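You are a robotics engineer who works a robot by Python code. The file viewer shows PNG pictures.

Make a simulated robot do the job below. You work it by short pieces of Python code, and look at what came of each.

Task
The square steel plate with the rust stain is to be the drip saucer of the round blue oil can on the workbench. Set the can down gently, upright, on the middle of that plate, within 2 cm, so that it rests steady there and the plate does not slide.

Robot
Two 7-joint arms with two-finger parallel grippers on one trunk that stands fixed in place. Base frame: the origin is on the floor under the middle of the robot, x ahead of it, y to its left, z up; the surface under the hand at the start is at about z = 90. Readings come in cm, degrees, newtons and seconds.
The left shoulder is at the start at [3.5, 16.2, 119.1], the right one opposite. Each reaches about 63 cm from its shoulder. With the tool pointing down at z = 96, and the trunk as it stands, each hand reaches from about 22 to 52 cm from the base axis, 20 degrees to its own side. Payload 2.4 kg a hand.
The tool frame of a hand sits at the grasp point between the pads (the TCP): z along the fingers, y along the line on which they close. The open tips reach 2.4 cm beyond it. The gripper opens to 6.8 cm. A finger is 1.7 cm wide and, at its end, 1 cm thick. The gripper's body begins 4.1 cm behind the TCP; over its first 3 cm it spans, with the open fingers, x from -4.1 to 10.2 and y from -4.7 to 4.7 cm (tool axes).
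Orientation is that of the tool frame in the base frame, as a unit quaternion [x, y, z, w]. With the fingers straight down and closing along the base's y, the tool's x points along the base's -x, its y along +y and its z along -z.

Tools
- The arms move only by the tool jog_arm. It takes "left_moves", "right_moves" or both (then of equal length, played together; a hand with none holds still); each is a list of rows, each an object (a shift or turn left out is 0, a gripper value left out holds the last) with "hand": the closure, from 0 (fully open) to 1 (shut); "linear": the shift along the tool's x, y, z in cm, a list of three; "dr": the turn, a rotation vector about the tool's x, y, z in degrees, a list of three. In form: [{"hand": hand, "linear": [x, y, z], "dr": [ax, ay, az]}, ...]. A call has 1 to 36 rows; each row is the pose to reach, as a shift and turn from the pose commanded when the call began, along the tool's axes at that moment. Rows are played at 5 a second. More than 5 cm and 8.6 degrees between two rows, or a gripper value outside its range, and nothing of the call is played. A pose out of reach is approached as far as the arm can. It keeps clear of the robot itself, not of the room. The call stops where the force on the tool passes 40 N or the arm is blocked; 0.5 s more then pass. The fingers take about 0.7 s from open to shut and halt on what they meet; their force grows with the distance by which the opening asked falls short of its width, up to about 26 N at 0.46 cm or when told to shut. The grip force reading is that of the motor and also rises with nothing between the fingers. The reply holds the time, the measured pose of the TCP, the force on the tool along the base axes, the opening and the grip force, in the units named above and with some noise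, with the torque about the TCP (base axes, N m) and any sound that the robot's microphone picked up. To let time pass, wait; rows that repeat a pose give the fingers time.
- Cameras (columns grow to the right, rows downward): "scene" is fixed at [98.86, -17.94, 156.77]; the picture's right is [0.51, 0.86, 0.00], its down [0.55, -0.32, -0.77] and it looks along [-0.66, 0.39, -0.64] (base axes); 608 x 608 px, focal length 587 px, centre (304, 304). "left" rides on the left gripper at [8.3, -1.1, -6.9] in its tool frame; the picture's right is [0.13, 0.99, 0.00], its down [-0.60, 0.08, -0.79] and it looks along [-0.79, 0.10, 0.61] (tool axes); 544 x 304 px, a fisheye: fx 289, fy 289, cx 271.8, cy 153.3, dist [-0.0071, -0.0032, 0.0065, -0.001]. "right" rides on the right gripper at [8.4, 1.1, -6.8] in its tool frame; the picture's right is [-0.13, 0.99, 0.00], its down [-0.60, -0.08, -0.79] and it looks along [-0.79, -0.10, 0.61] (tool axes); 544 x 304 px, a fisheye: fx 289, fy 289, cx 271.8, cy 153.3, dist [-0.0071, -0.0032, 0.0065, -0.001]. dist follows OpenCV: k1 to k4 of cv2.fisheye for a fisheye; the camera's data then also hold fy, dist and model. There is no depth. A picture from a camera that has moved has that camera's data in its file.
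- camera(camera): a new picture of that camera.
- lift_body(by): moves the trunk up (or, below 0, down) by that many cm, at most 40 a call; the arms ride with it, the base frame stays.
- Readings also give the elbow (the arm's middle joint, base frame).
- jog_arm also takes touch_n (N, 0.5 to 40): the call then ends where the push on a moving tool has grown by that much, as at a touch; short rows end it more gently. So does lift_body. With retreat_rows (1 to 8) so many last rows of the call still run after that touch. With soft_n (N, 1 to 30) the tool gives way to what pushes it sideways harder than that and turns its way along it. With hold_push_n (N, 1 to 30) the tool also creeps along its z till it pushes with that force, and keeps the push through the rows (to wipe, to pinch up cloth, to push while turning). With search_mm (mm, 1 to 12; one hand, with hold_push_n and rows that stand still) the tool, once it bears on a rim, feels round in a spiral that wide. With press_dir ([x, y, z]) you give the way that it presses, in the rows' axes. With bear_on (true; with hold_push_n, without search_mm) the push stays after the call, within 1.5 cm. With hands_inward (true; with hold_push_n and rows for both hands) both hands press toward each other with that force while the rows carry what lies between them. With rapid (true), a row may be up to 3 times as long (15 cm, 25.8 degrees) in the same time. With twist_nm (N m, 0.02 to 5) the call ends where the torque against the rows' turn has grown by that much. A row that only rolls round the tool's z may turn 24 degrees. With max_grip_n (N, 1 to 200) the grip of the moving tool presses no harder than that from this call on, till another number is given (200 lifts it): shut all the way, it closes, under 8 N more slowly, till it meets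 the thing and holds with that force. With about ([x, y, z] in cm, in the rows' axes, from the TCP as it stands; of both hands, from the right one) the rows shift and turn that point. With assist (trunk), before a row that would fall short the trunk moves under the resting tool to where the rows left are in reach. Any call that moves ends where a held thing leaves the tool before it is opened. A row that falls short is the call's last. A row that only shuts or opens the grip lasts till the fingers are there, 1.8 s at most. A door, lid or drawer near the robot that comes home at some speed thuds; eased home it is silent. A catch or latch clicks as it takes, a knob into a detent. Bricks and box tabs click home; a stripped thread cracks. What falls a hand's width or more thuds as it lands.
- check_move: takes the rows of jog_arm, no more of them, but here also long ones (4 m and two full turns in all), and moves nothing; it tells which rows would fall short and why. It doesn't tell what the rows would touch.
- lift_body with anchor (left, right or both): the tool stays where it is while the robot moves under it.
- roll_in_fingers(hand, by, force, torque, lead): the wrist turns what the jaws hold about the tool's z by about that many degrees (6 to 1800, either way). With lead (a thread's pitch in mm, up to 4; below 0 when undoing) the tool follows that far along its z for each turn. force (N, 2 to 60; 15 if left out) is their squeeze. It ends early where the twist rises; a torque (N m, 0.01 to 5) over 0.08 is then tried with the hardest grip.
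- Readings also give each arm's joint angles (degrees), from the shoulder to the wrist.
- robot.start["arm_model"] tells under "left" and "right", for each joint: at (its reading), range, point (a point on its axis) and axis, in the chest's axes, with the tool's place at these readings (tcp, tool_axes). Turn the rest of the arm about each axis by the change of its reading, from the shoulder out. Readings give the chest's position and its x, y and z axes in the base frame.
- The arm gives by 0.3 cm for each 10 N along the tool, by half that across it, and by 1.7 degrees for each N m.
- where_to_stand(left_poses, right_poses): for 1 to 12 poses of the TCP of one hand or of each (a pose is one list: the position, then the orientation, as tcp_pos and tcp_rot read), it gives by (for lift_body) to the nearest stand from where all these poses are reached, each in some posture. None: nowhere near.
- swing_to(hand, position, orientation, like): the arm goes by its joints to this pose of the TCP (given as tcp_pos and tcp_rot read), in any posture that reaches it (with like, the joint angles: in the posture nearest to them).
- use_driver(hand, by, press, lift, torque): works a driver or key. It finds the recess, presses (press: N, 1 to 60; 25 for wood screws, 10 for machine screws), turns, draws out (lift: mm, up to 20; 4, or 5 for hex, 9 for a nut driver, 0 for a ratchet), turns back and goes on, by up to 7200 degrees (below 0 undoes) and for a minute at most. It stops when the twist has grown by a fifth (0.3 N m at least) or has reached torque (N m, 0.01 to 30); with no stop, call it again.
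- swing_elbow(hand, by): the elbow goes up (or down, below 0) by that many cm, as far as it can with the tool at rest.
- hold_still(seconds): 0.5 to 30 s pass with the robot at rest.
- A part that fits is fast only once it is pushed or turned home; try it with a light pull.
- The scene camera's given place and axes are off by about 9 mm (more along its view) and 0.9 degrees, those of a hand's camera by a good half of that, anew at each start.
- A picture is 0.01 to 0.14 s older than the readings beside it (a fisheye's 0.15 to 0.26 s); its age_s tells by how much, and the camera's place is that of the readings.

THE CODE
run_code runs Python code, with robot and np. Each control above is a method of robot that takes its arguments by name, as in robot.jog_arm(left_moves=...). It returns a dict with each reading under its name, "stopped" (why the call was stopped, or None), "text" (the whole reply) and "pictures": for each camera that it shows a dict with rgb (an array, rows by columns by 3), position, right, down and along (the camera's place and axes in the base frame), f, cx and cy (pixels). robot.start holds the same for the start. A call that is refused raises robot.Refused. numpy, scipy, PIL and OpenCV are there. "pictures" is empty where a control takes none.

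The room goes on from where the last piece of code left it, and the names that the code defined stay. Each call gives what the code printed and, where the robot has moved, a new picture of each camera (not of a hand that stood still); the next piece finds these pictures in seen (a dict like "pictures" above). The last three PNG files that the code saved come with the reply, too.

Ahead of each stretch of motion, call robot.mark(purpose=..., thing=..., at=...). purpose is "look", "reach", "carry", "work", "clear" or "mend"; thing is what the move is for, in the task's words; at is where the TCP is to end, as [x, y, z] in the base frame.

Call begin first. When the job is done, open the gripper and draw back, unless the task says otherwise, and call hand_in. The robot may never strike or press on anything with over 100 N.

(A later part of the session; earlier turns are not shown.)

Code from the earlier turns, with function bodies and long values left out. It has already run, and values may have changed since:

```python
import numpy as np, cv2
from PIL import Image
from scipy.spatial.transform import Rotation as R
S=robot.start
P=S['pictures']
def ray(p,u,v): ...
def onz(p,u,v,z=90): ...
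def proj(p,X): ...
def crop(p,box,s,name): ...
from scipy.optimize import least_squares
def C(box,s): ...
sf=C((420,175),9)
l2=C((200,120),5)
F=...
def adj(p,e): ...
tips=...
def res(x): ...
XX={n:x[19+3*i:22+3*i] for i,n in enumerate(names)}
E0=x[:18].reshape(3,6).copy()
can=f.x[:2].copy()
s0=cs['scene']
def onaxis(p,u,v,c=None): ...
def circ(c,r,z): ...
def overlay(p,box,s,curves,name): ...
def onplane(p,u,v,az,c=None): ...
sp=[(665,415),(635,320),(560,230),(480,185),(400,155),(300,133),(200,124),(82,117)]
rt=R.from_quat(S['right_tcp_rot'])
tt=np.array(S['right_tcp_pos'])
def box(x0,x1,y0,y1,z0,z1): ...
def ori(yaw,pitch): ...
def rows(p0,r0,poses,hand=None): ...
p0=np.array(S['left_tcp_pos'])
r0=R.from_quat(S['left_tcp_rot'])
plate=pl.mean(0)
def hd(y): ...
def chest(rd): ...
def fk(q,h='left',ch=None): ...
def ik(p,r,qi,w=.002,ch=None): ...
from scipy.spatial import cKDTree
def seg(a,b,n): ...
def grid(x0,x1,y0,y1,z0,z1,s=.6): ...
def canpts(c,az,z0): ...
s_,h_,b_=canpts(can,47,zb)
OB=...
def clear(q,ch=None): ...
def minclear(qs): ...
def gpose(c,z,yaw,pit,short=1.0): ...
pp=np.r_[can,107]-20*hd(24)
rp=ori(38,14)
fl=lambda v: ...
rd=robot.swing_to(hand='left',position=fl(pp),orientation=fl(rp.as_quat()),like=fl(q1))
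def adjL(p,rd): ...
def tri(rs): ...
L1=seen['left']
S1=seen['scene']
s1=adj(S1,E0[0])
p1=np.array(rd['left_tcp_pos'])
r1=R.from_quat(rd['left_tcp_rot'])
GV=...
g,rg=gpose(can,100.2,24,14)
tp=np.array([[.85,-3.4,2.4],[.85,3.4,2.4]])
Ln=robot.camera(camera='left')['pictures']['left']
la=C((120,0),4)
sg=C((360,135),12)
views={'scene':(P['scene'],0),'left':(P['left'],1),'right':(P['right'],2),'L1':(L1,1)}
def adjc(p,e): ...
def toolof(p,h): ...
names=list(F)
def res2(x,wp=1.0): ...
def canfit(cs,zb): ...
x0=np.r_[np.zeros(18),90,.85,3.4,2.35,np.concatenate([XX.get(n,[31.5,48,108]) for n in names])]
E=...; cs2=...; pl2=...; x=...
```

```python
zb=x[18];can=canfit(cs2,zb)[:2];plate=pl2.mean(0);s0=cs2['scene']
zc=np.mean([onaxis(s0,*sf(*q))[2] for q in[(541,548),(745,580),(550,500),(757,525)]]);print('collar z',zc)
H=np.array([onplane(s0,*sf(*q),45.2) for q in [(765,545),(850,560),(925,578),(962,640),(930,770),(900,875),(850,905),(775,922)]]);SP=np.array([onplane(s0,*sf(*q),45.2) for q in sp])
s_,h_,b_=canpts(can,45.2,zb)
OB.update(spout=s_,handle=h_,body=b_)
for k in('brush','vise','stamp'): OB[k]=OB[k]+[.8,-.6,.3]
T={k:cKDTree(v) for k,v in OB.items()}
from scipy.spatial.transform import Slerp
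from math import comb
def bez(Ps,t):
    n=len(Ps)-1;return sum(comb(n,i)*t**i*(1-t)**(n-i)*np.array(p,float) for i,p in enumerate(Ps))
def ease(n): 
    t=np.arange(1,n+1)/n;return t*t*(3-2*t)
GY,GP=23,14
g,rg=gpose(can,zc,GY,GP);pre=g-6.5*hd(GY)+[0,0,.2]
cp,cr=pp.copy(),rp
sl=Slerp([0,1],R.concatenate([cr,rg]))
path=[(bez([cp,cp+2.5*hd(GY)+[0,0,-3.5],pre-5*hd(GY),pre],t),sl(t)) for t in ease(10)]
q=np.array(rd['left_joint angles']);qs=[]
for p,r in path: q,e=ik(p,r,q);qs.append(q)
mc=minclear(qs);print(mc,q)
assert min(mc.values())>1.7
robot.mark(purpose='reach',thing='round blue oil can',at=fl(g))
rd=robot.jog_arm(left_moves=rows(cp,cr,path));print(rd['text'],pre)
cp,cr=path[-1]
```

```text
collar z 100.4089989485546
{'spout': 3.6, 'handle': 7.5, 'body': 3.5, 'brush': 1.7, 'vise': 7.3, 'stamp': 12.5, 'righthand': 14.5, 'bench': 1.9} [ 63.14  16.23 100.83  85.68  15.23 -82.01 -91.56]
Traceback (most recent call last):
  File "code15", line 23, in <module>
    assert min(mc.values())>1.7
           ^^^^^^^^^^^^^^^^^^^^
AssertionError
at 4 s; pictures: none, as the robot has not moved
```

```python
path=[(bez([cp,cp+4*hd(GY)+[0,0,-2.3],pre-3.5*hd(GY)+[0,0,.8],pre],t),sl(t)) for t in ease(10)]
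q=np.array(rd['left_joint angles']);qs=[]
for p,r in path: q,e=ik(p,r,q);qs.append(q)
mc=minclear(qs);print(mc,q)
assert min(mc.values())>1.7
robot.mark(purpose='reach',thing='round blue oil can',at=fl(g))
rd=robot.jog_arm(left_moves=rows(cp,cr,path));print(rd['text'],pre)
cp,cr=path[-1]
```

```text
{'spout': 3.6, 'handle': 7.5, 'body': 3.5, 'brush': 2.6, 'vise': 7.7, 'stamp': 12.5, 'righthand': 14.5, 'bench': 1.9} [ 62.93  16.19 100.65  85.68  15.42 -81.95 -91.35]
t: 6.5
left_tcp_pos: [33.6, 53.51, 100.83]
left_tcp_rot: [-0.158, 0.772, 0.12, 0.603]
left_wrist_force: [-0.4, 0.6, -0.1]
left_ft_torque: [0.0, 0.03, -0.03]
left_gripper_width: 6.81
left_grip_force: 0.0
left_joint angles: [63.1, 15.9, 100.8, 87.6, 15.5, -83.5, -90.9]
left_elbow: [22.56, 25.1, 107.59]
right_tcp_pos: [32.83, 1.37, 116.46]
right_tcp_rot: [0.001, 1.0, 0.0, -0.001]
right_wrist_force: [-0.8, 0.8, 0.6]
right_ft_torque: [-0.01, 0.0, 0.0]
right_gripper_width: 6.81
right_grip_force: 0.1
right_joint angles: [104.7, 11.8, -70.4, 89.7, -78.6, 111.5, -98.1]
right_elbow: [26.84, -18.75, 124.87]
left joints allow a turn about the tool's z of: [320.0, -330.0]
trunk travel left (down, up): [-40.4, 44.5]
chest position: [2.05, 0.23, 119.09]
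chest axes: [[0.9978, -0.0001, -0.066], [0.0, 1.0, -0.0022], [0.066, 0.0022, 0.9978]] [ 33.59  53.49 100.85]
at 7 s; pictures: scene, left
```

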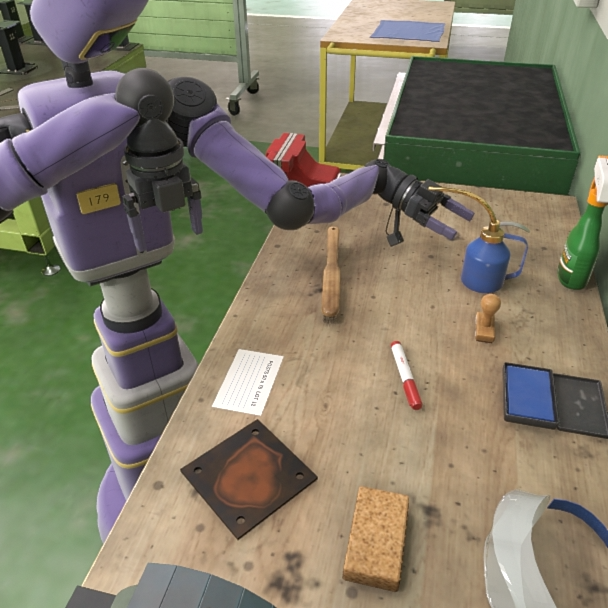

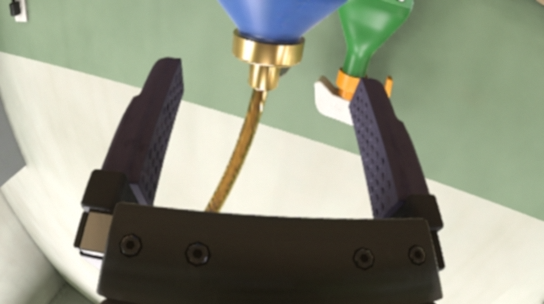

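```python
L2=adjc(seen['left'],E[1]);S2=adjc(seen['scene'],E[0])
cv=[circ(can,2,zc-.6),circ(can,2,zc+.6),circ(can,.88,zb+12.9),s_,h_]
overlay(L2,(190,0,350,130),7,cv,'a.png')
overlay(S2,(375,160,535,300),7,cv+[cp+cr.apply(c) for c in GV],'b.png')
```

```text
at 7 s; pictures: a.png, b.png
```

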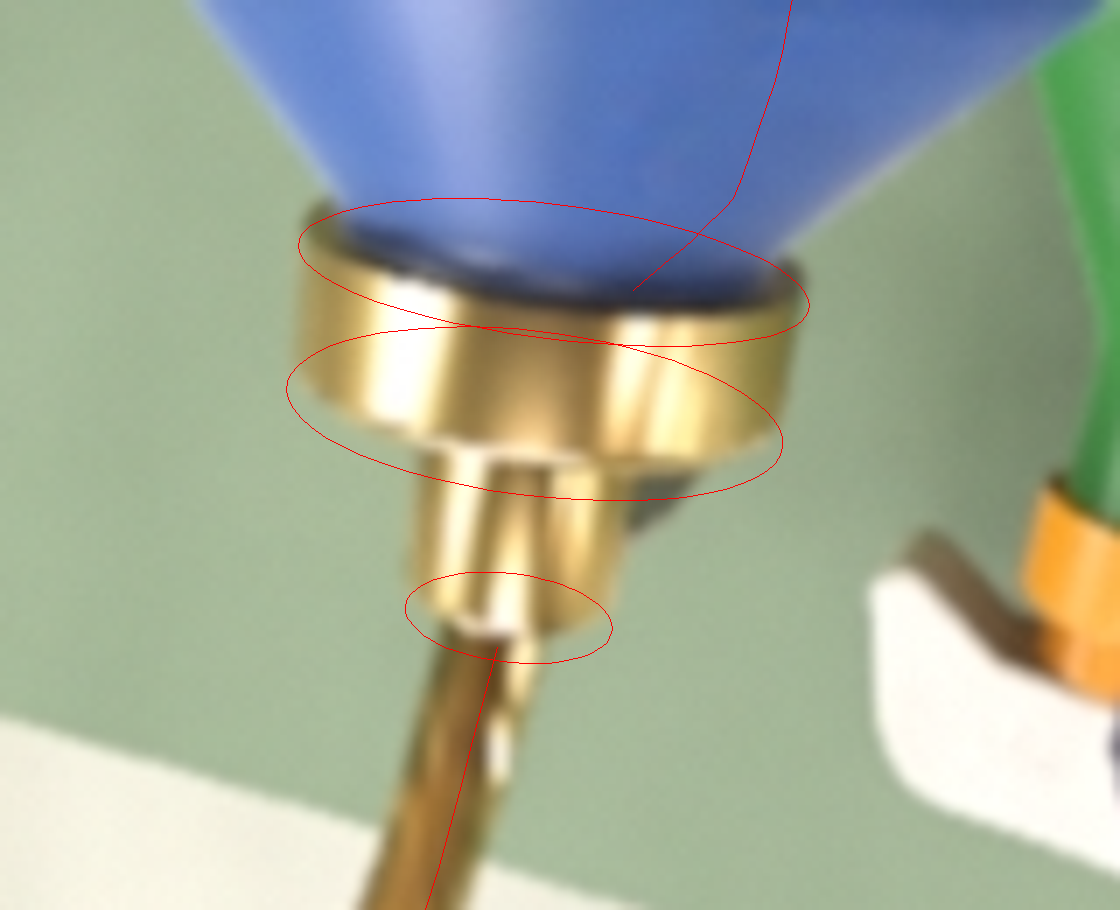

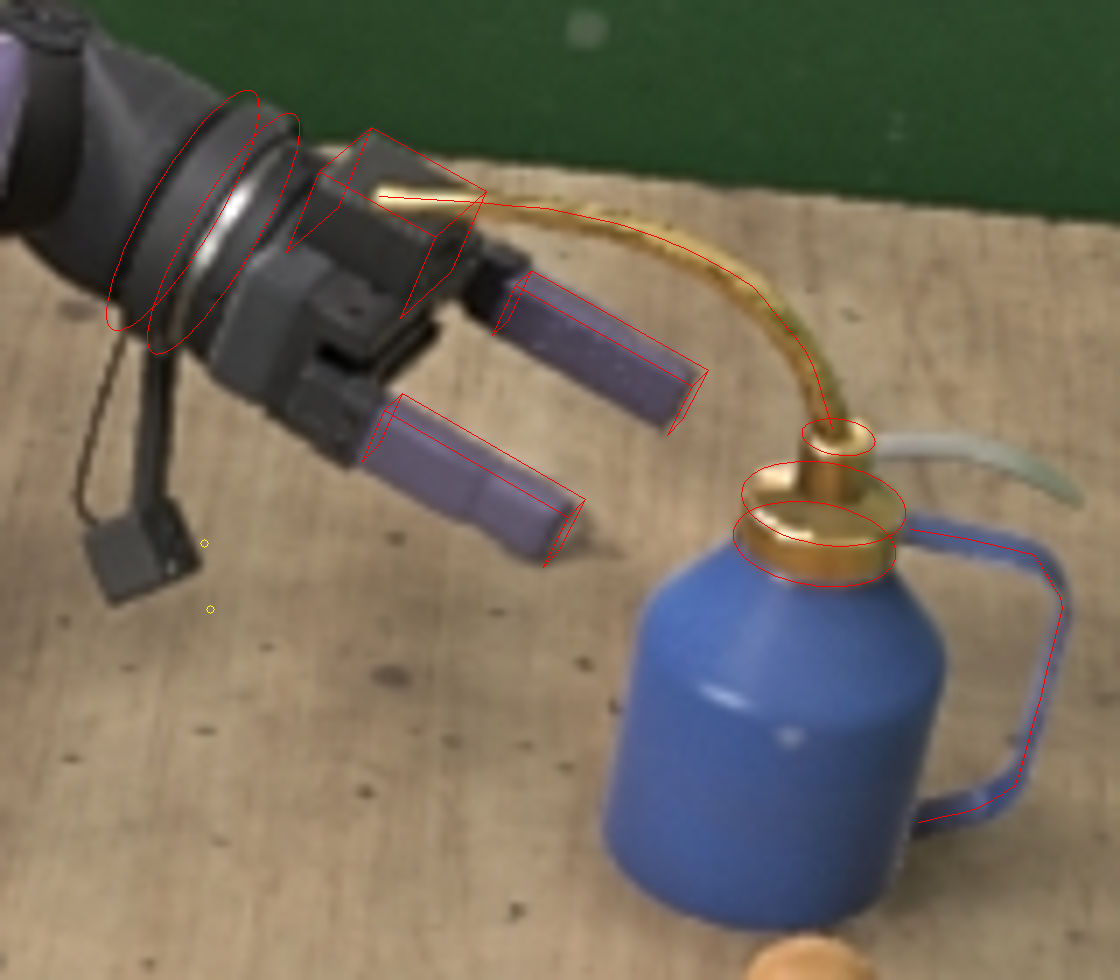

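```python
zc=100.28
g,rg=gpose(can,zc,GY,GP,short=.9)
path=[(cp+(g-cp)*t,rg) for t in ease(6)]+[(g,rg)]
robot.mark(purpose='reach',thing='round blue oil can',at=fl(g))
rd=robot.jog_arm(left_moves=rows(cp,cr,path,hand=[0]*6+[1]));print(rd['text'],g)
cp,cr=path[-1]
```

```text
t: 9.7
left_tcp_pos: [39.68, 56.05, 100.59]
left_tcp_rot: [-0.157, 0.772, 0.123, 0.603]
left_wrist_force: [0.5, 0.5, 0.1]
left_ft_torque: [0.01, 0.03, -0.04]
left_gripper_width: 3.92
left_grip_force: 26.1
left_joint angles: [64.7, 22.1, 96.5, 64.6, 14.2, -65.9, -91.4]
left_elbow: [22.13, 27.76, 108.71]
right_tcp_pos: [32.83, 1.24, 116.45]
right_tcp_rot: [0.001, 1.0, -0.001, -0.001]
right_wrist_force: [-0.4, 0.2, -0.1]
right_ft_torque: [0.02, -0.01, -0.02]
right_gripper_width: 6.81
right_grip_force: 0.0
right_joint angles: [104.7, 12.0, -70.3, 89.9, -78.5, 111.6, -98.0]
right_elbow: [27.0, -19.02, 124.75]
left joints allow a turn about the tool's z of: [140.0, -310.0]
trunk travel left (down, up): [-40.4, 44.5]
chest position: [2.07, 0.27, 119.14]
chest axes: [[0.9978, -0.0003, -0.0667], [0.0001, 1.0, -0.0028], [0.0667, 0.0028, 0.9978]] [ 39.67  56.07 100.5 ]
at 10 s; pictures: scene, left
```

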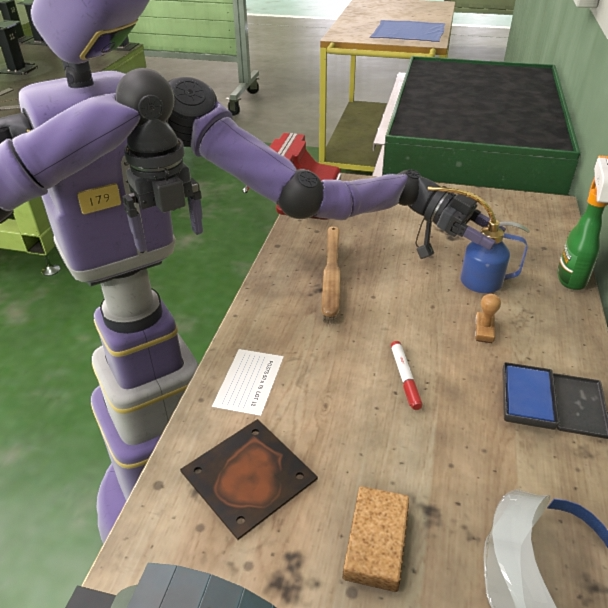

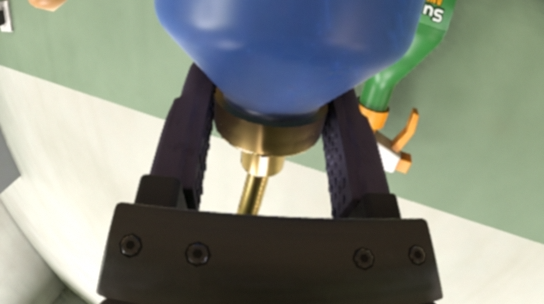

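```python
LG=seen['left'];SG=seen['scene'];rdG=rd
crop(SG,(400,165,540,300),7,'a.png')
OB['marker']=seg([46.5,32.5,91.8],[57.5,25.5,91.8],20);T['marker']=cKDTree(OB['marker'])
for k in('spout','handle','body'): T.pop(k,None)
held=rg.inv().apply(np.vstack([s_,h_,b_])-g)
def carry(py,n=24,top=1.8):
    gp,rpl=gpose(plate[:2],zc+plate[2]-zb,py,GP,short=.9);e=gp+[0,0,top]
    Ps=[g,g+[0,0,11],g+[-1,-14,10],e+[-3,16,4],e+[0,0,4],e]
    ts=np.linspace(0,1,400);B=np.array([bez(Ps,t) for t in ts]);s=np.r_[0,np.cumsum(np.linalg.norm(np.diff(B,axis=0),axis=1))]
    sh=np.r_[0,np.cumsum(np.linalg.norm(np.diff(B[:,:2],axis=0),axis=1))]
    out=[]
    for u in ease(n):
        t=np.interp(u*s[-1],s,ts);w=np.interp(t,ts,sh)/sh[-1];out.append((bez(Ps,t),ori(GY+(py-GY)*w,GP)))
    return out,gp,rpl
for py in(-25,-35,-45,-55):
    path,gp,rpl=carry(py)
    q=np.array(rd['left_joint angles']);qs=[]
    full=path+[(gp-b*hd(py),rpl) for b in(0,4,8,12)]
    for p,r in full: q,e=ik(p,r,q);qs.append(q)
    hc={k:round(min(T[k].query(p+r.apply(held))[0].min() for p,r in path),1) for k in('stamp','brush','marker','righthand')}
    print(py,minclear(qs[:25]),minclear(qs[25:])['righthand'],hc,'\n  ',qs[24],fk(qs[24])[2][3],qs[-1],fk(qs[-1])[2][3],robot.check_move(left_moves=rows(cp,cr,full))['text'])
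print(np.array([p for p,r in path]))
```

```text
-25 {'brush': 5.2, 'vise': 18.0, 'stamp': 7.9, 'righthand': 2.9, 'marker': 11.1, 'bench': 1.9} 5.7 {'stamp': np.float64(2.6), 'brush': np.float64(6.7), 'marker': np.float64(6.0), 'righthand': np.float64(7.6)} 
   [ 36.8  -21.48   7.18  72.36  19.65 -37.58 -42.18] [ 17.97   7.81 101.85] [  9.96 -20.24   4.19 113.75  23.56 -55.28 -41.98] [ 8.64  8.17 97.05] every row is in reach
-35 {'brush': 5.2, 'vise': 18.0, 'stamp': 7.9, 'righthand': 3.5, 'marker': 10.7, 'bench': 1.9} 7.2 {'stamp': np.float64(2.4), 'brush': np.float64(6.7), 'marker': np.float64(6.0), 'righthand': np.float64(8.2)} 
   [ 41.57 -21.98  17.19  68.01  31.53 -48.33 -60.88] [ 19.34   8.03 102.98] [ 19.15 -21.18  18.24 107.46  36.47 -69.99 -57.3 ] [12.01  8.39 98.04] every row is in reach
-45 {'brush': 5.1, 'vise': 18.0, 'stamp': 7.9, 'righthand': 3.2, 'marker': 10.2, 'bench': 1.9} 7.3 {'stamp': np.float64(2.4), 'brush': np.float64(6.8), 'marker': np.float64(6.0), 'righthand': np.float64(9.2)} 
   [ 49.1  -21.74  29.19  59.57  34.84 -59.67 -74.66] [ 21.33   8.59 104.89] [ 31.49 -20.72  32.18  96.31  40.39 -84.66 -69.24] [16.2   9.11 99.97] every row is in reach
-55 {'brush': 5.1, 'vise': 18.0, 'stamp': 7.9, 'righthand': 3.1, 'marker': 9.7, 'bench': 1.9} 6.1 {'stamp': np.float64(2.3), 'brush': np.float64(6.8), 'marker': np.float64(6.0), 'righthand': np.float64(10.5)} 
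   [ 59.33 -18.82  43.25  44.98  31.43 -68.45 -86.78] [ 23.8   10.25 107.67] [ 45.83 -17.97  46.37  80.    35.99 -96.56 -81.35] [ 20.57  10.7  103.09] every row is in reach
[[ 39.67  56.06 100.82]
 [ 39.66  55.99 101.74]
 [ 39.66  55.65 103.17]
 [ 39.7   54.7  104.89]
 [ 39.88  52.89 106.45]
 [ 40.26  50.36 107.56]
 [ 40.85  47.37 108.24]
 [ 41.61  44.08 108.61]
 [ 42.51  40.58 108.75]
 [ 43.54  36.93 108.74]
 [ 44.65  33.2  108.6 ]
 [ 45.82  29.44 108.38]
 [ 47.02  25.68 108.09]
 [ 48.22  21.99 107.76]
 [ 49.4   18.41 107.39]
 [ 50.52  14.99 107.  ]
 [ 51.55  11.78 106.58]
 [ 52.49   8.83 106.14]
 [ 53.29   6.2  105.66]
 [ 53.94   3.94 105.13]
 [ 54.43   2.13 104.52]
 [ 54.74   0.89 103.8 ]
 [ 54.85   0.38 103.05]
 [ 54.85   0.34 102.73]]
at 10 s; pictures: scene, a.png
```

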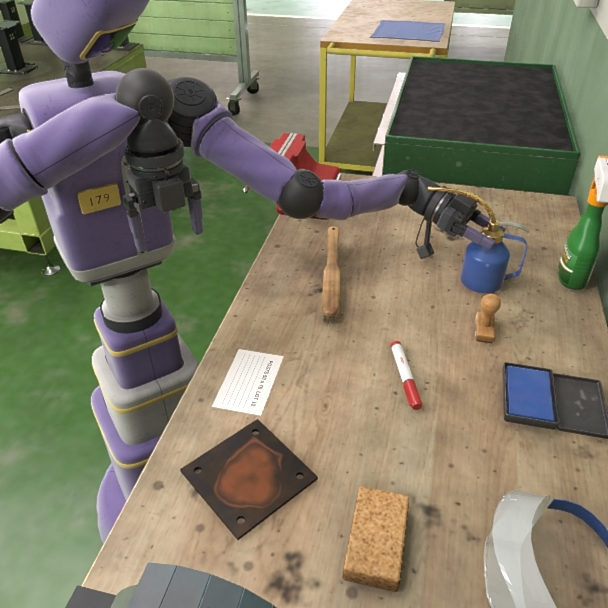

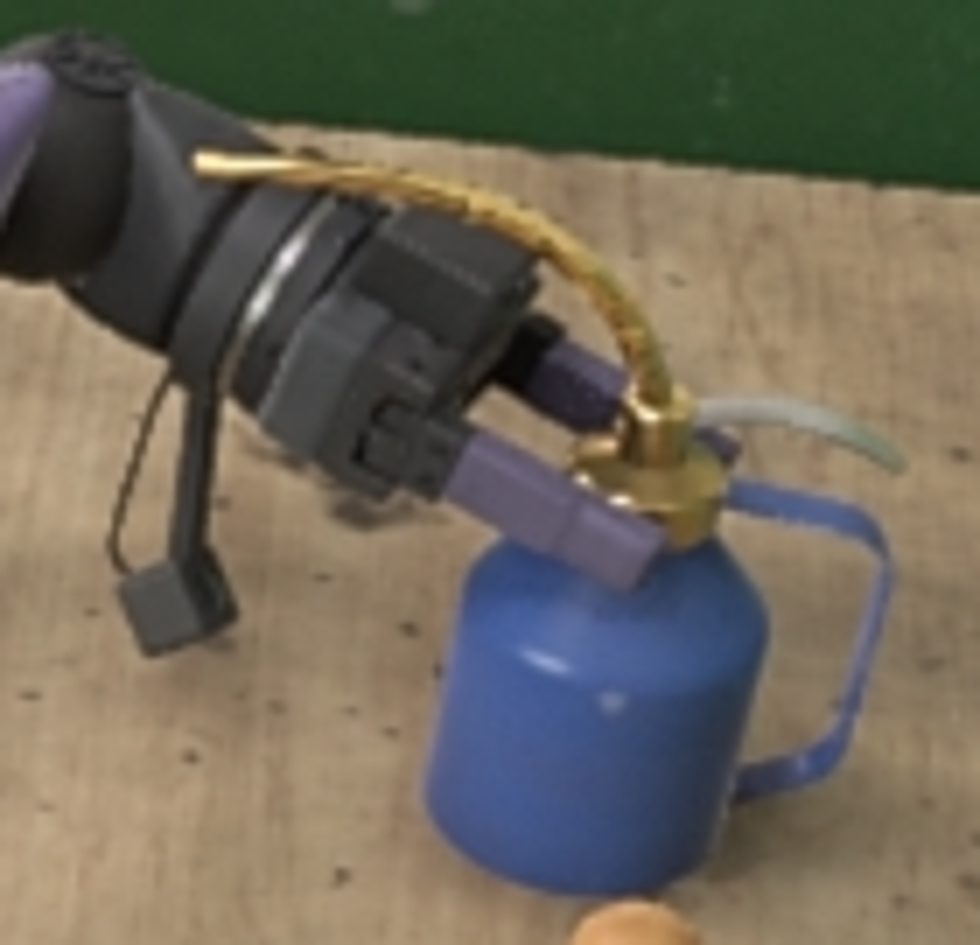

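```python
def carry(py,n=26,top=1.5):
    gp,rpl=gpose(plate[:2],zc+plate[2]-zb,py,GP,short=.9);e=gp+[0,0,top]
    Ps=[g,g+[-.5,0,12.5],g+[-2.5,-13,11],e+[-2,17,2],e+[0,0,2.5],e]
    ts=np.linspace(0,1,400);B=np.array([bez(Ps,t) for t in ts]);s=np.r_[0,np.cumsum(np.linalg.norm(np.diff(B,axis=0),axis=1))]
    sh=np.r_[0,np.cumsum(np.linalg.norm(np.diff(B[:,:2],axis=0),axis=1))]
    out=[]
    for u in ease(n):
        t=np.interp(u*s[-1],s,ts);w=np.interp(t,ts,sh)/sh[-1];out.append((bez(Ps,t),ori(GY+(py-GY)*w,GP)))
    return out,gp,rpl
PY=-40
path,gp,rpl=carry(PY)
q=np.array(rd['left_joint angles']);qs=[]
full=path+[(gp-b*hd(PY),rpl) for b in(0,4,8,12)]
for p,r in full: q,e=ik(p,r,q);qs.append(q)
hc={k:round(float(min(T[k].query(p+r.apply(held))[0].min() for p,r in path)),1) for k in('stamp','brush','marker','righthand')}
mc=minclear(qs);ck=robot.check_move(left_moves=rows(cp,cr,full))['text'];print(mc,hc,ck)
assert 'every row' in ck and min(hc.values())>2.8 and mc['righthand']>3.4 and mc['brush']>3.4
robot.mark(purpose='carry',thing='round blue oil can',at=fl(gp))
rd=robot.jog_arm(left_moves=rows(cp,cr,path));print(rd['text'],path[-1][0])
cp,cr=path[-1]
```

```text
{'brush': 4.3, 'vise': 18.0, 'stamp': 7.9, 'righthand': 3.2, 'marker': 9.9, 'bench': 1.9} {'stamp': 2.8, 'brush': 6.5, 'marker': 5.3, 'righthand': 9.0} every row is in reach
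Traceback (most recent call last):
  File "code20", line 18, in <module>
    assert 'every row' in ck and min(hc.values())>2.8 and mc['righthand']>3.4 and mc['brush']>3.4
           ^^^^^^^^^^^^^^^^^^^^^^^^^^^^^^^^^^^^^^^^^^^^^^^^^^^^^^^^^^^^^^^^^^^^^^^^^^^^^^^^^^^^^^
AssertionError
at 10 s; pictures: scene
```

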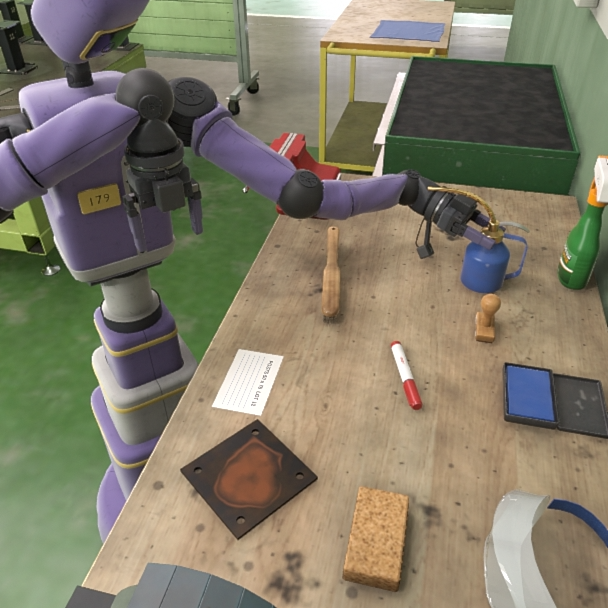

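```python
robot.mark(purpose='carry',thing='round blue oil can',at=fl(gp))
rd=robot.jog_arm(left_moves=rows(cp,cr,path));print(rd['text'],path[-1][0])
cp,cr=path[-1]
```

```text
t: 15.3
left_tcp_pos: [54.53, 0.14, 103.28]
left_tcp_rot: [0.264, 0.736, -0.219, 0.585]
left_wrist_force: [-1.9, 3.3, 19.2]
left_ft_torque: [-0.51, 0.11, -0.03]
left_gripper_width: 1.89
left_grip_force: 25.7
left_joint angles: [42.5, -10.1, 0.7, 69.6, 43.6, -48.4, -49.6]
left_elbow: [20.79, 11.96, 102.35]
right_tcp_pos: [32.66, 1.33, 116.39]
right_tcp_rot: [0.001, 1.0, 0.0, -0.001]
right_wrist_force: [-0.2, 0.3, -0.3]
right_ft_torque: [-0.02, 0.05, 0.0]
right_gripper_width: 6.81
right_grip_force: 0.0
right_joint angles: [104.6, 11.4, -70.7, 88.8, -78.9, 111.4, -98.6]
right_elbow: [26.75, -18.78, 124.66]
left joints allow a turn about the tool's z of: [350.0, -230.0]
trunk travel left (down, up): [-40.4, 44.5]
chest position: [1.84, 0.17, 119.15]
chest axes: [[0.998, 0.0003, -0.0633], [-0.0003, 1.0, -0.0012], [0.0633, 0.0012, 0.998]] [ 54.69   0.18 102.43]
at 15 s; pictures: scene, left
```

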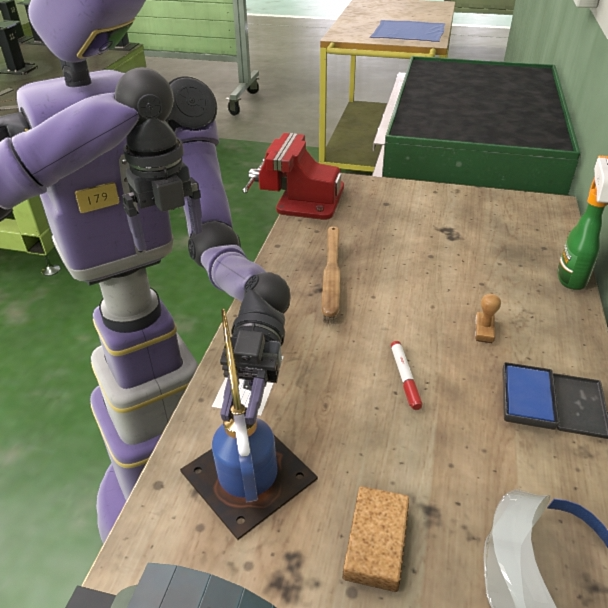

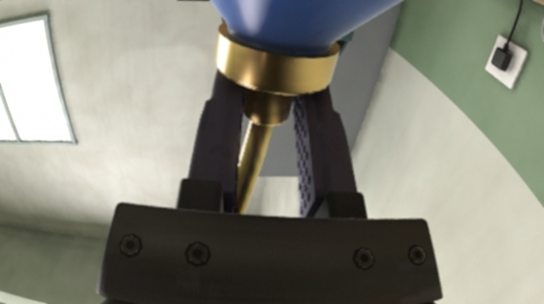

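```python
S3=adjc(seen['scene'],E[0]);L3=adjc(seen['left'],E[1]);zp=plate[2]
def cancv(c,z0,az):
    s,h,b=canpts0(c,az,z0);return [circ(c,3.78,z0+.2),circ(c,3.78,z0+6.8),circ(c,2,z0+9.65),circ(c,2,z0+10.85),circ(c,.88,z0+12.8),s,h]
canpts0=canpts
cv=cancv(plate[:2],zp,45.2+PY-GY)+[np.vstack([pl2,pl2[:1]])]
overlay(S3,(170,295,330,545),5,cv,'a.png');crop(S3,(190,365,300,520),8,'b.png');overlay(L3,(150,0,420,220),4,cv,'c.png')
print(rd['stopped'],(R.from_quat(rd['left_tcp_rot'])*cr.inv()).as_rotvec(degrees=True))
```

```text
None [-1.39 -0.45 -0.07]
at 15 s; pictures: a.png, b.png, c.png
```

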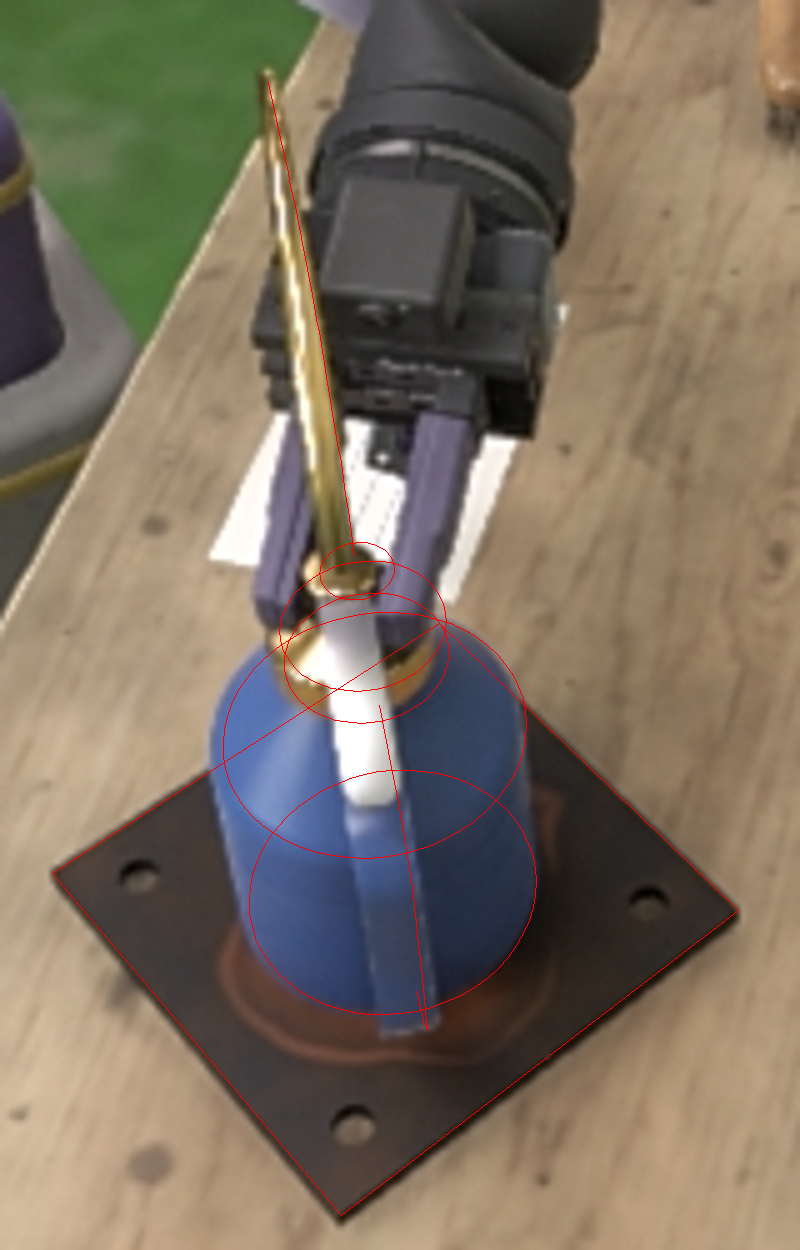

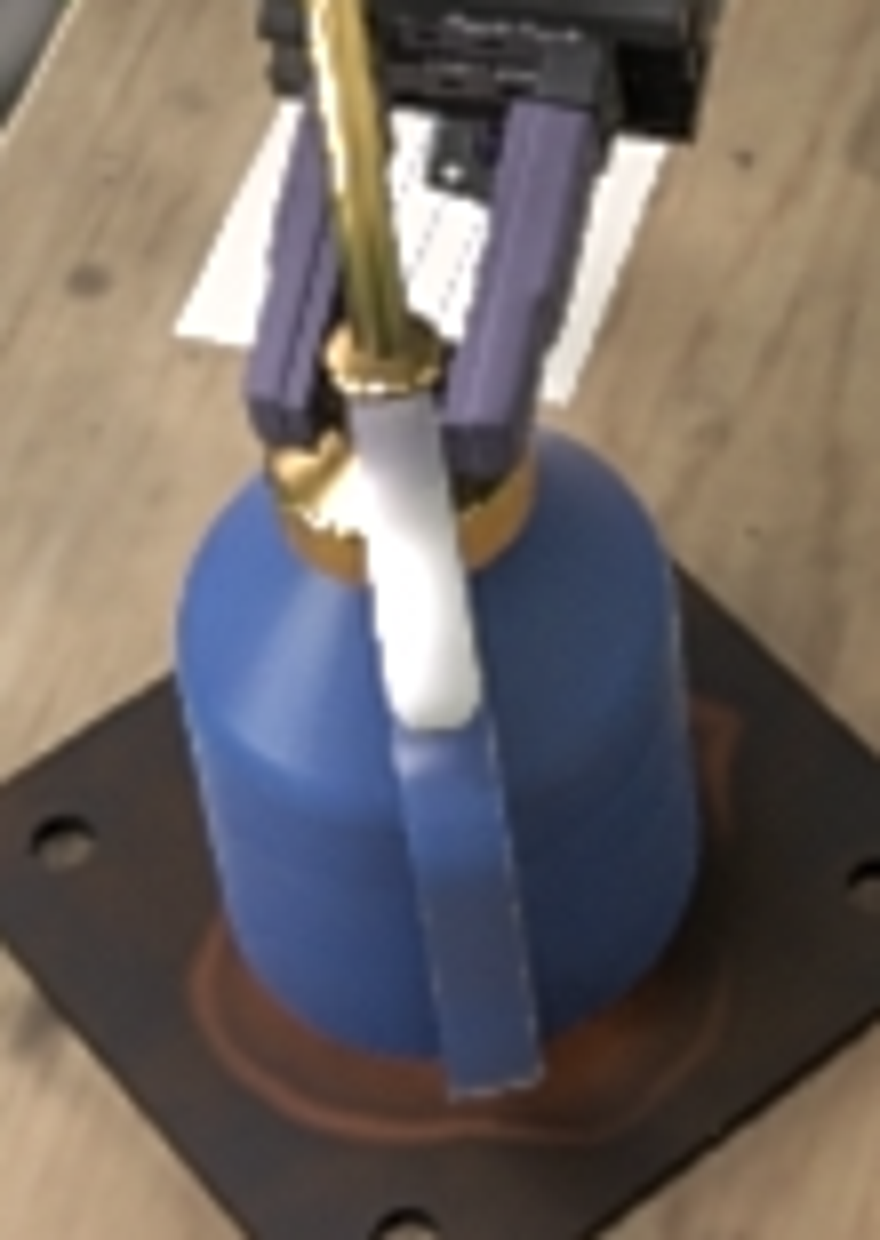

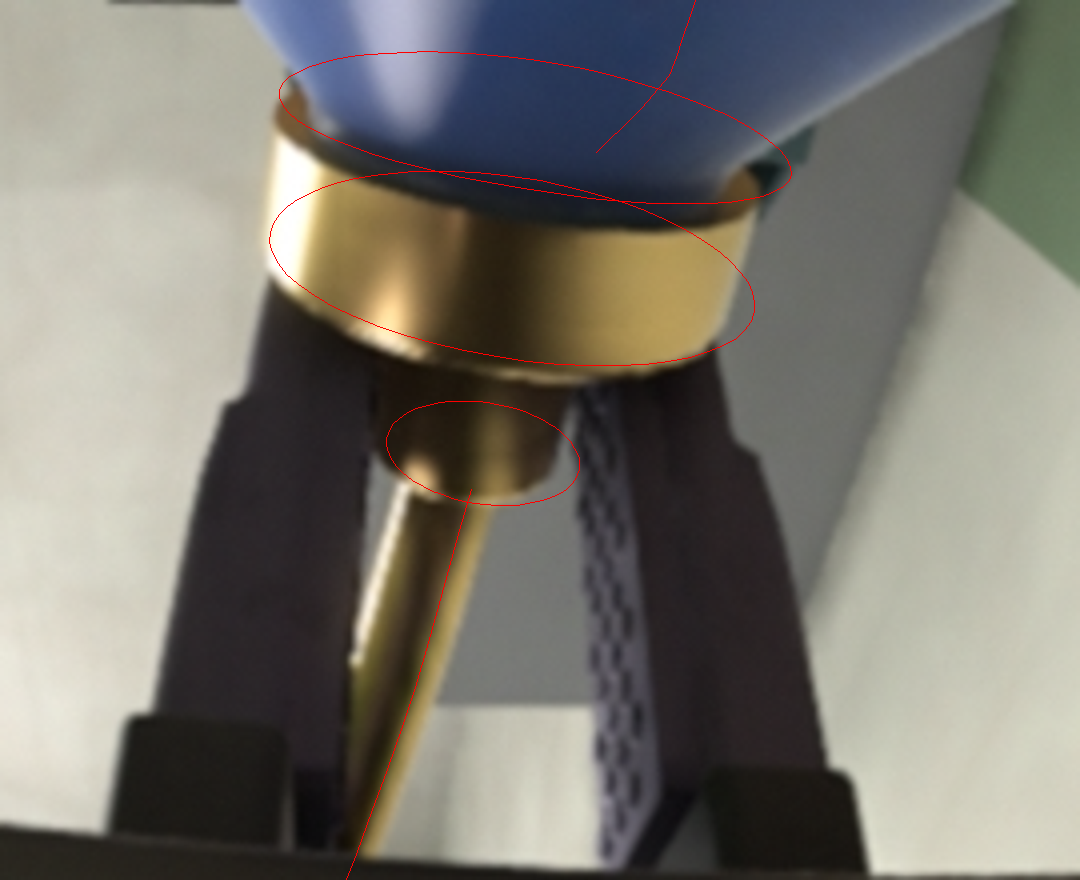

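```python
pm=np.array(rd['left_tcp_pos']);rm=R.from_quat(rd['left_tcp_rot'])
sl=Slerp([0,1],R.concatenate([cr,rm]))
path=[(cp+(pm-cp)*t,sl(t)) for t in(.45,.85)]
robot.mark(purpose='carry',thing='round blue oil can',at=fl(path[-1][0]))
rd=robot.jog_arm(left_moves=rows(cp,cr,path));print(rd['text'],path[-1][0])
cp,cr=path[-1]
```

```text
t: 16.1
left_tcp_pos: [54.8, 0.03, 103.45]
left_tcp_rot: [0.265, 0.734, -0.215, 0.587]
left_wrist_force: [0.0, 1.5, 3.4]
left_ft_torque: [0.06, -0.13, 0.07]
left_gripper_width: 1.75
left_grip_force: 25.3
left_joint angles: [41.8, -10.4, 0.4, 71.6, 42.2, -48.6, -48.5]
left_elbow: [20.07, 11.9, 102.34]
right_tcp_pos: [32.85, 1.27, 116.36]
right_tcp_rot: [0.001, 1.0, 0.0, -0.001]
right_wrist_force: [-0.1, 0.8, 0.5]
right_ft_torque: [-0.02, 0.0, -0.03]
right_gripper_width: 6.81
right_grip_force: 0.1
right_joint angles: [104.7, 11.5, -70.5, 89.4, -78.6, 111.5, -98.1]
right_elbow: [26.83, -18.72, 124.45]
left joints allow a turn about the tool's z of: [350.0, -230.0]
trunk travel left (down, up): [-40.4, 44.5]
chest position: [2.15, 0.01, 119.17]
chest axes: [[0.9978, -0.0001, -0.0665], [0.0001, 1.0, -0.0005], [0.0665, 0.0005, 0.9978]] [ 54.55   0.15 103.15]
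at 16 s; pictures: scene
```

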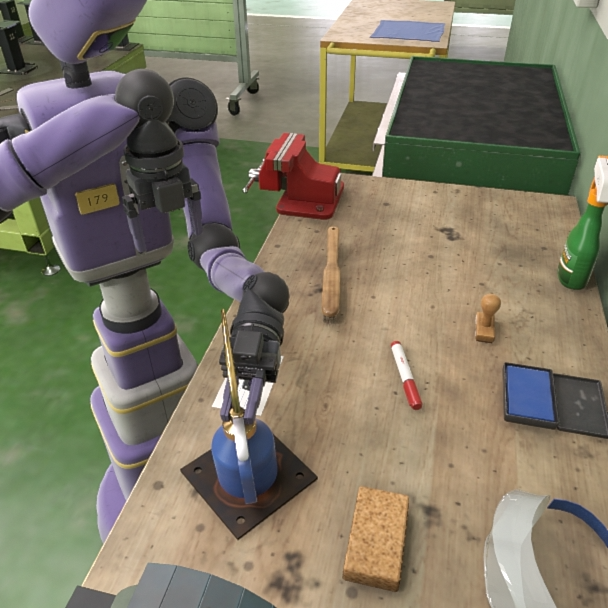

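```python
cnow=plate[:2]+[.05,-.15]
s_,h_,b_=canpts(cnow,-18,zp)
for k,v in dict(spout=s_,handle=h_,body=b_).items(): T[k]=cKDTree(v)
bk,lf=-hd(PY),hd(PY+90)
end=cp+13*bk+6*lf+[0,0,.8]
Ps=[cp,cp+.8*bk+.2*lf+[0,0,-2.8],cp+8*bk+[0,0,-2.2],end]
path=[(cp,cr)]+[(bez(Ps,t),cr) for t in ease(11)]
q=np.array(rd['left_joint angles']);qs=[]
for p,r in path:
    q,e=ik(p,r,q);qs.append(q);d=clear(q);print(p,{k:round(float(d[k]),1) for k in('spout','body','brush','righthand','bench')},fk(q)[2][3])
rw=rows(cp,cr,path,hand=0)
ck=robot.check_move(left_moves=rw)['text'];print(ck)
mc=minclear(qs[3:])
if 'every row' in ck and mc['spout']>.8 and mc['body']>.8 and mc['brush']>1.5:
    robot.mark(purpose='clear',thing='round blue oil can',at=fl(end))
    rd=robot.jog_arm(left_moves=rw);print(rd['text']);cp,cr=path[-1]
```

```text
[ 54.55   0.15 103.15] {'spout': 0.2, 'body': 1.5, 'brush': 11.5, 'righthand': 6.0, 'bench': 4.1} [ 20.45  12.15 102.54]
[ 54.51   0.2  102.96] {'spout': 0.3, 'body': 1.4, 'brush': 11.4, 'righthand': 6.1, 'bench': 3.9} [ 20.38  12.19 102.46]
[ 54.32   0.41 102.5 ] {'spout': 0.8, 'body': 1.4, 'brush': 11.1, 'righthand': 6.5, 'bench': 3.4} [ 20.15  12.3  102.2 ]
[ 53.84   0.89 101.95] {'spout': 1.6, 'body': 1.3, 'brush': 10.6, 'righthand': 7.2, 'bench': 2.9} [ 19.65  12.53 101.67]
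[ 53.01   1.77 101.52] {'spout': 2.5, 'body': 1.3, 'brush': 9.9, 'righthand': 8.0, 'bench': 2.5} [ 18.87  12.94 100.9 ]
[ 51.91   3.11 101.35] {'spout': 3.3, 'body': 1.8, 'brush': 9.2, 'righthand': 8.8, 'bench': 2.3} [ 17.9   13.58 100.03]
[ 50.72   4.88 101.49] {'spout': 4.1, 'body': 2.9, 'brush': 8.5, 'righthand': 9.8, 'bench': 2.4} [16.96 14.48 99.25]
[ 49.67   6.97 101.93] {'spout': 4.6, 'body': 4.6, 'brush': 7.4, 'righthand': 10.9, 'bench': 2.9} [16.27 15.61 98.73]
[ 48.94   9.16 102.56] {'spout': 5.7, 'body': 6.5, 'brush': 5.2, 'righthand': 11.1, 'bench': 3.0} [15.93 16.85 98.52]
[ 48.57  11.13 103.22] {'spout': 6.5, 'body': 8.2, 'brush': 3.7, 'righthand': 11.5, 'bench': 3.1} [15.93 18.01 98.58]
[ 48.46  12.56 103.75] {'spout': 7.0, 'body': 9.3, 'brush': 3.0, 'righthand': 12.0, 'bench': 3.2} [16.08 18.85 98.76]
[ 48.45  13.1  103.95] {'spout': 7.3, 'body': 9.8, 'brush': 2.8, 'righthand': 12.2, 'bench': 3.3} [16.16 19.17 98.86]
every row is in reach
t: 20.3
left_tcp_pos: [48.49, 13.04, 104.0]
left_tcp_rot: [0.262, 0.738, -0.218, 0.583]
left_wrist_force: [0.2, -0.1, -0.2]
left_ft_torque: [0.01, 0.0, 0.02]
left_gripper_width: 6.79
left_grip_force: 0.1
left_joint angles: [28.3, 5.6, 11.2, 96.3, 57.3, -67.0, -46.3]
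left_elbow: [15.65, 19.03, 98.45]
right_tcp_pos: [32.83, 1.38, 116.42]
right_tcp_rot: [0.001, 1.0, 0.0, -0.001]
right_wrist_force: [-0.1, -0.2, 0.0]
right_ft_torque: [-0.04, 0.01, 0.02]
right_gripper_width: 6.81
right_grip_force: 0.1
right_joint angles: [104.8, 11.5, -70.5, 89.5, -78.6, 111.5, -98.0]
right_elbow: [26.83, -18.72, 124.45]
left joints allow a turn about the tool's z of: [140.0, -240.0]
trunk travel left (down, up): [-40.4, 44.5]
chest position: [2.12, 0.05, 119.16]
chest axes: [[0.9978, 0.0, -0.0663], [0.0, 1.0, -0.0008], [0.0663, 0.0008, 0.9978]]
at 20 s; pictures: scene, left
```

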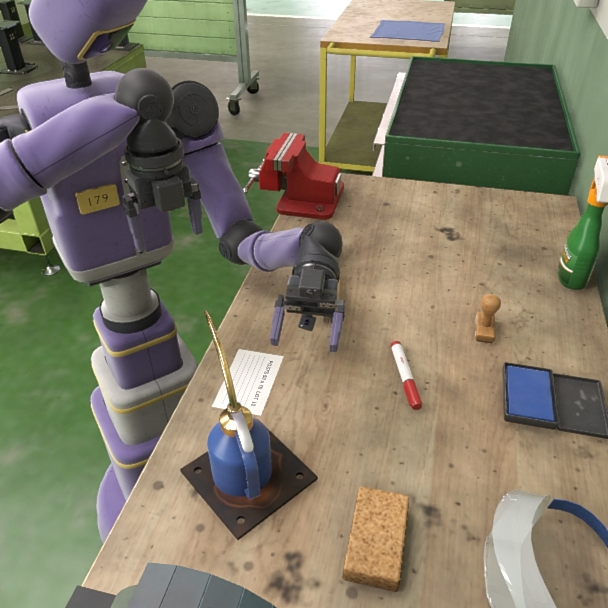

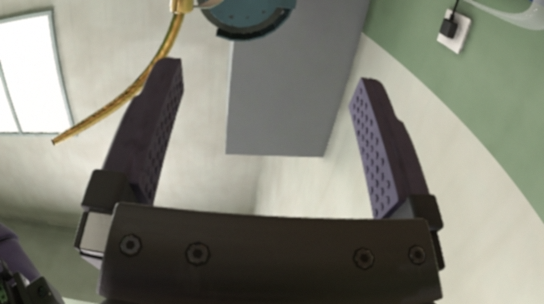

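```python
Sa=seen['scene']
import time;time.sleep(1.5)
Sb=robot.camera(camera='scene')['pictures']['scene'];S4=adjc(Sb,E[0])
im=Sb['rgb'].astype(float);m=((im[...,2]-im[...,0])>18).astype(np.uint8);m[:410]=0;m[510:]=0;m[:,:195]=0;m[:,290:]=0
cn=max(cv2.findContours(m,cv2.RETR_EXTERNAL,cv2.CHAIN_APPROX_NONE)[0],key=len)[:,0]+.5
cn=cn[(cn[:,1]>436)&((cn[:,0]<232)|(cn[:,0]>264))]
def rs(c):
    uv=proj(S4,np.vstack([circ(c,3.8,zp+.2),circ(c,3.8,zp+6.7),circ(c,1.8,zp+9.6)])).astype(np.float32);h=cv2.convexHull(uv)
    return [cv2.pointPolygonTest(h,(float(a),float(b)),True) for a,b in cn]
f=least_squares(rs,plate[:2]+[0,-.5],diff_step=1e-3,loss='soft_l1');print('can',f.x,'plate',plate,'offset',np.linalg.norm(f.x-plate[:2]),np.std(f.fun))
overlay(S4,(170,295,330,545),5,cancv(f.x,zp,-12)+[np.vstack([pl2,pl2[:1]])],'a.png')
Image.fromarray(np.clip(np.abs(im-P['scene']['rgb'])*3,0,255).astype(np.uint8)).save('b.png')
print('change since release',np.abs(im-Sa['rgb'])[305:540,180:320].mean())
```

```text
can [54.65 -1.03] plate [55.36 -0.38 90.47] offset 0.9608667507391895 3.821786290787397
change since release 0.8222391084093211
at 20 s; pictures: a.png, b.png
```

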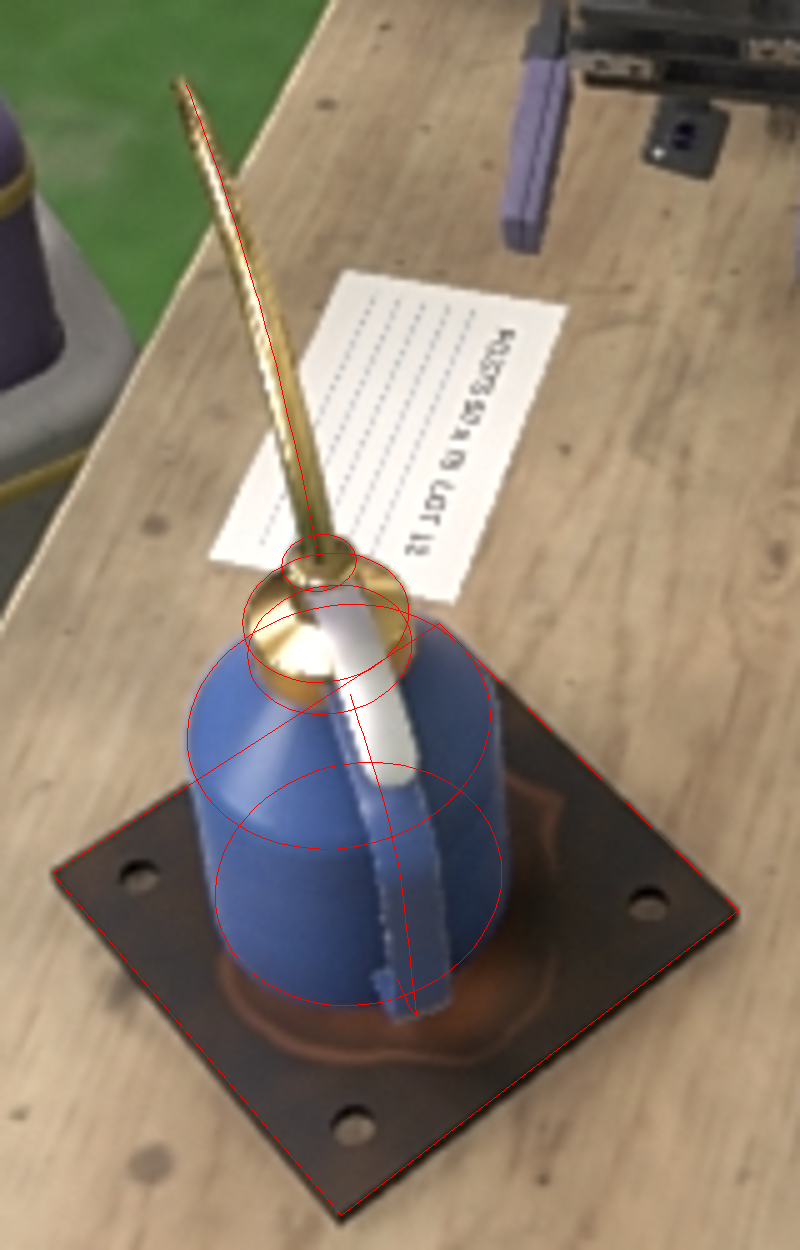

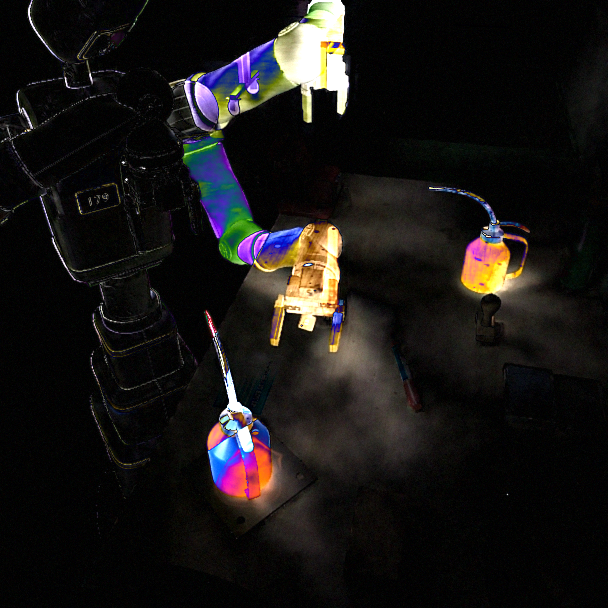

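Request:
hand_in()

```text
Handed in.
```

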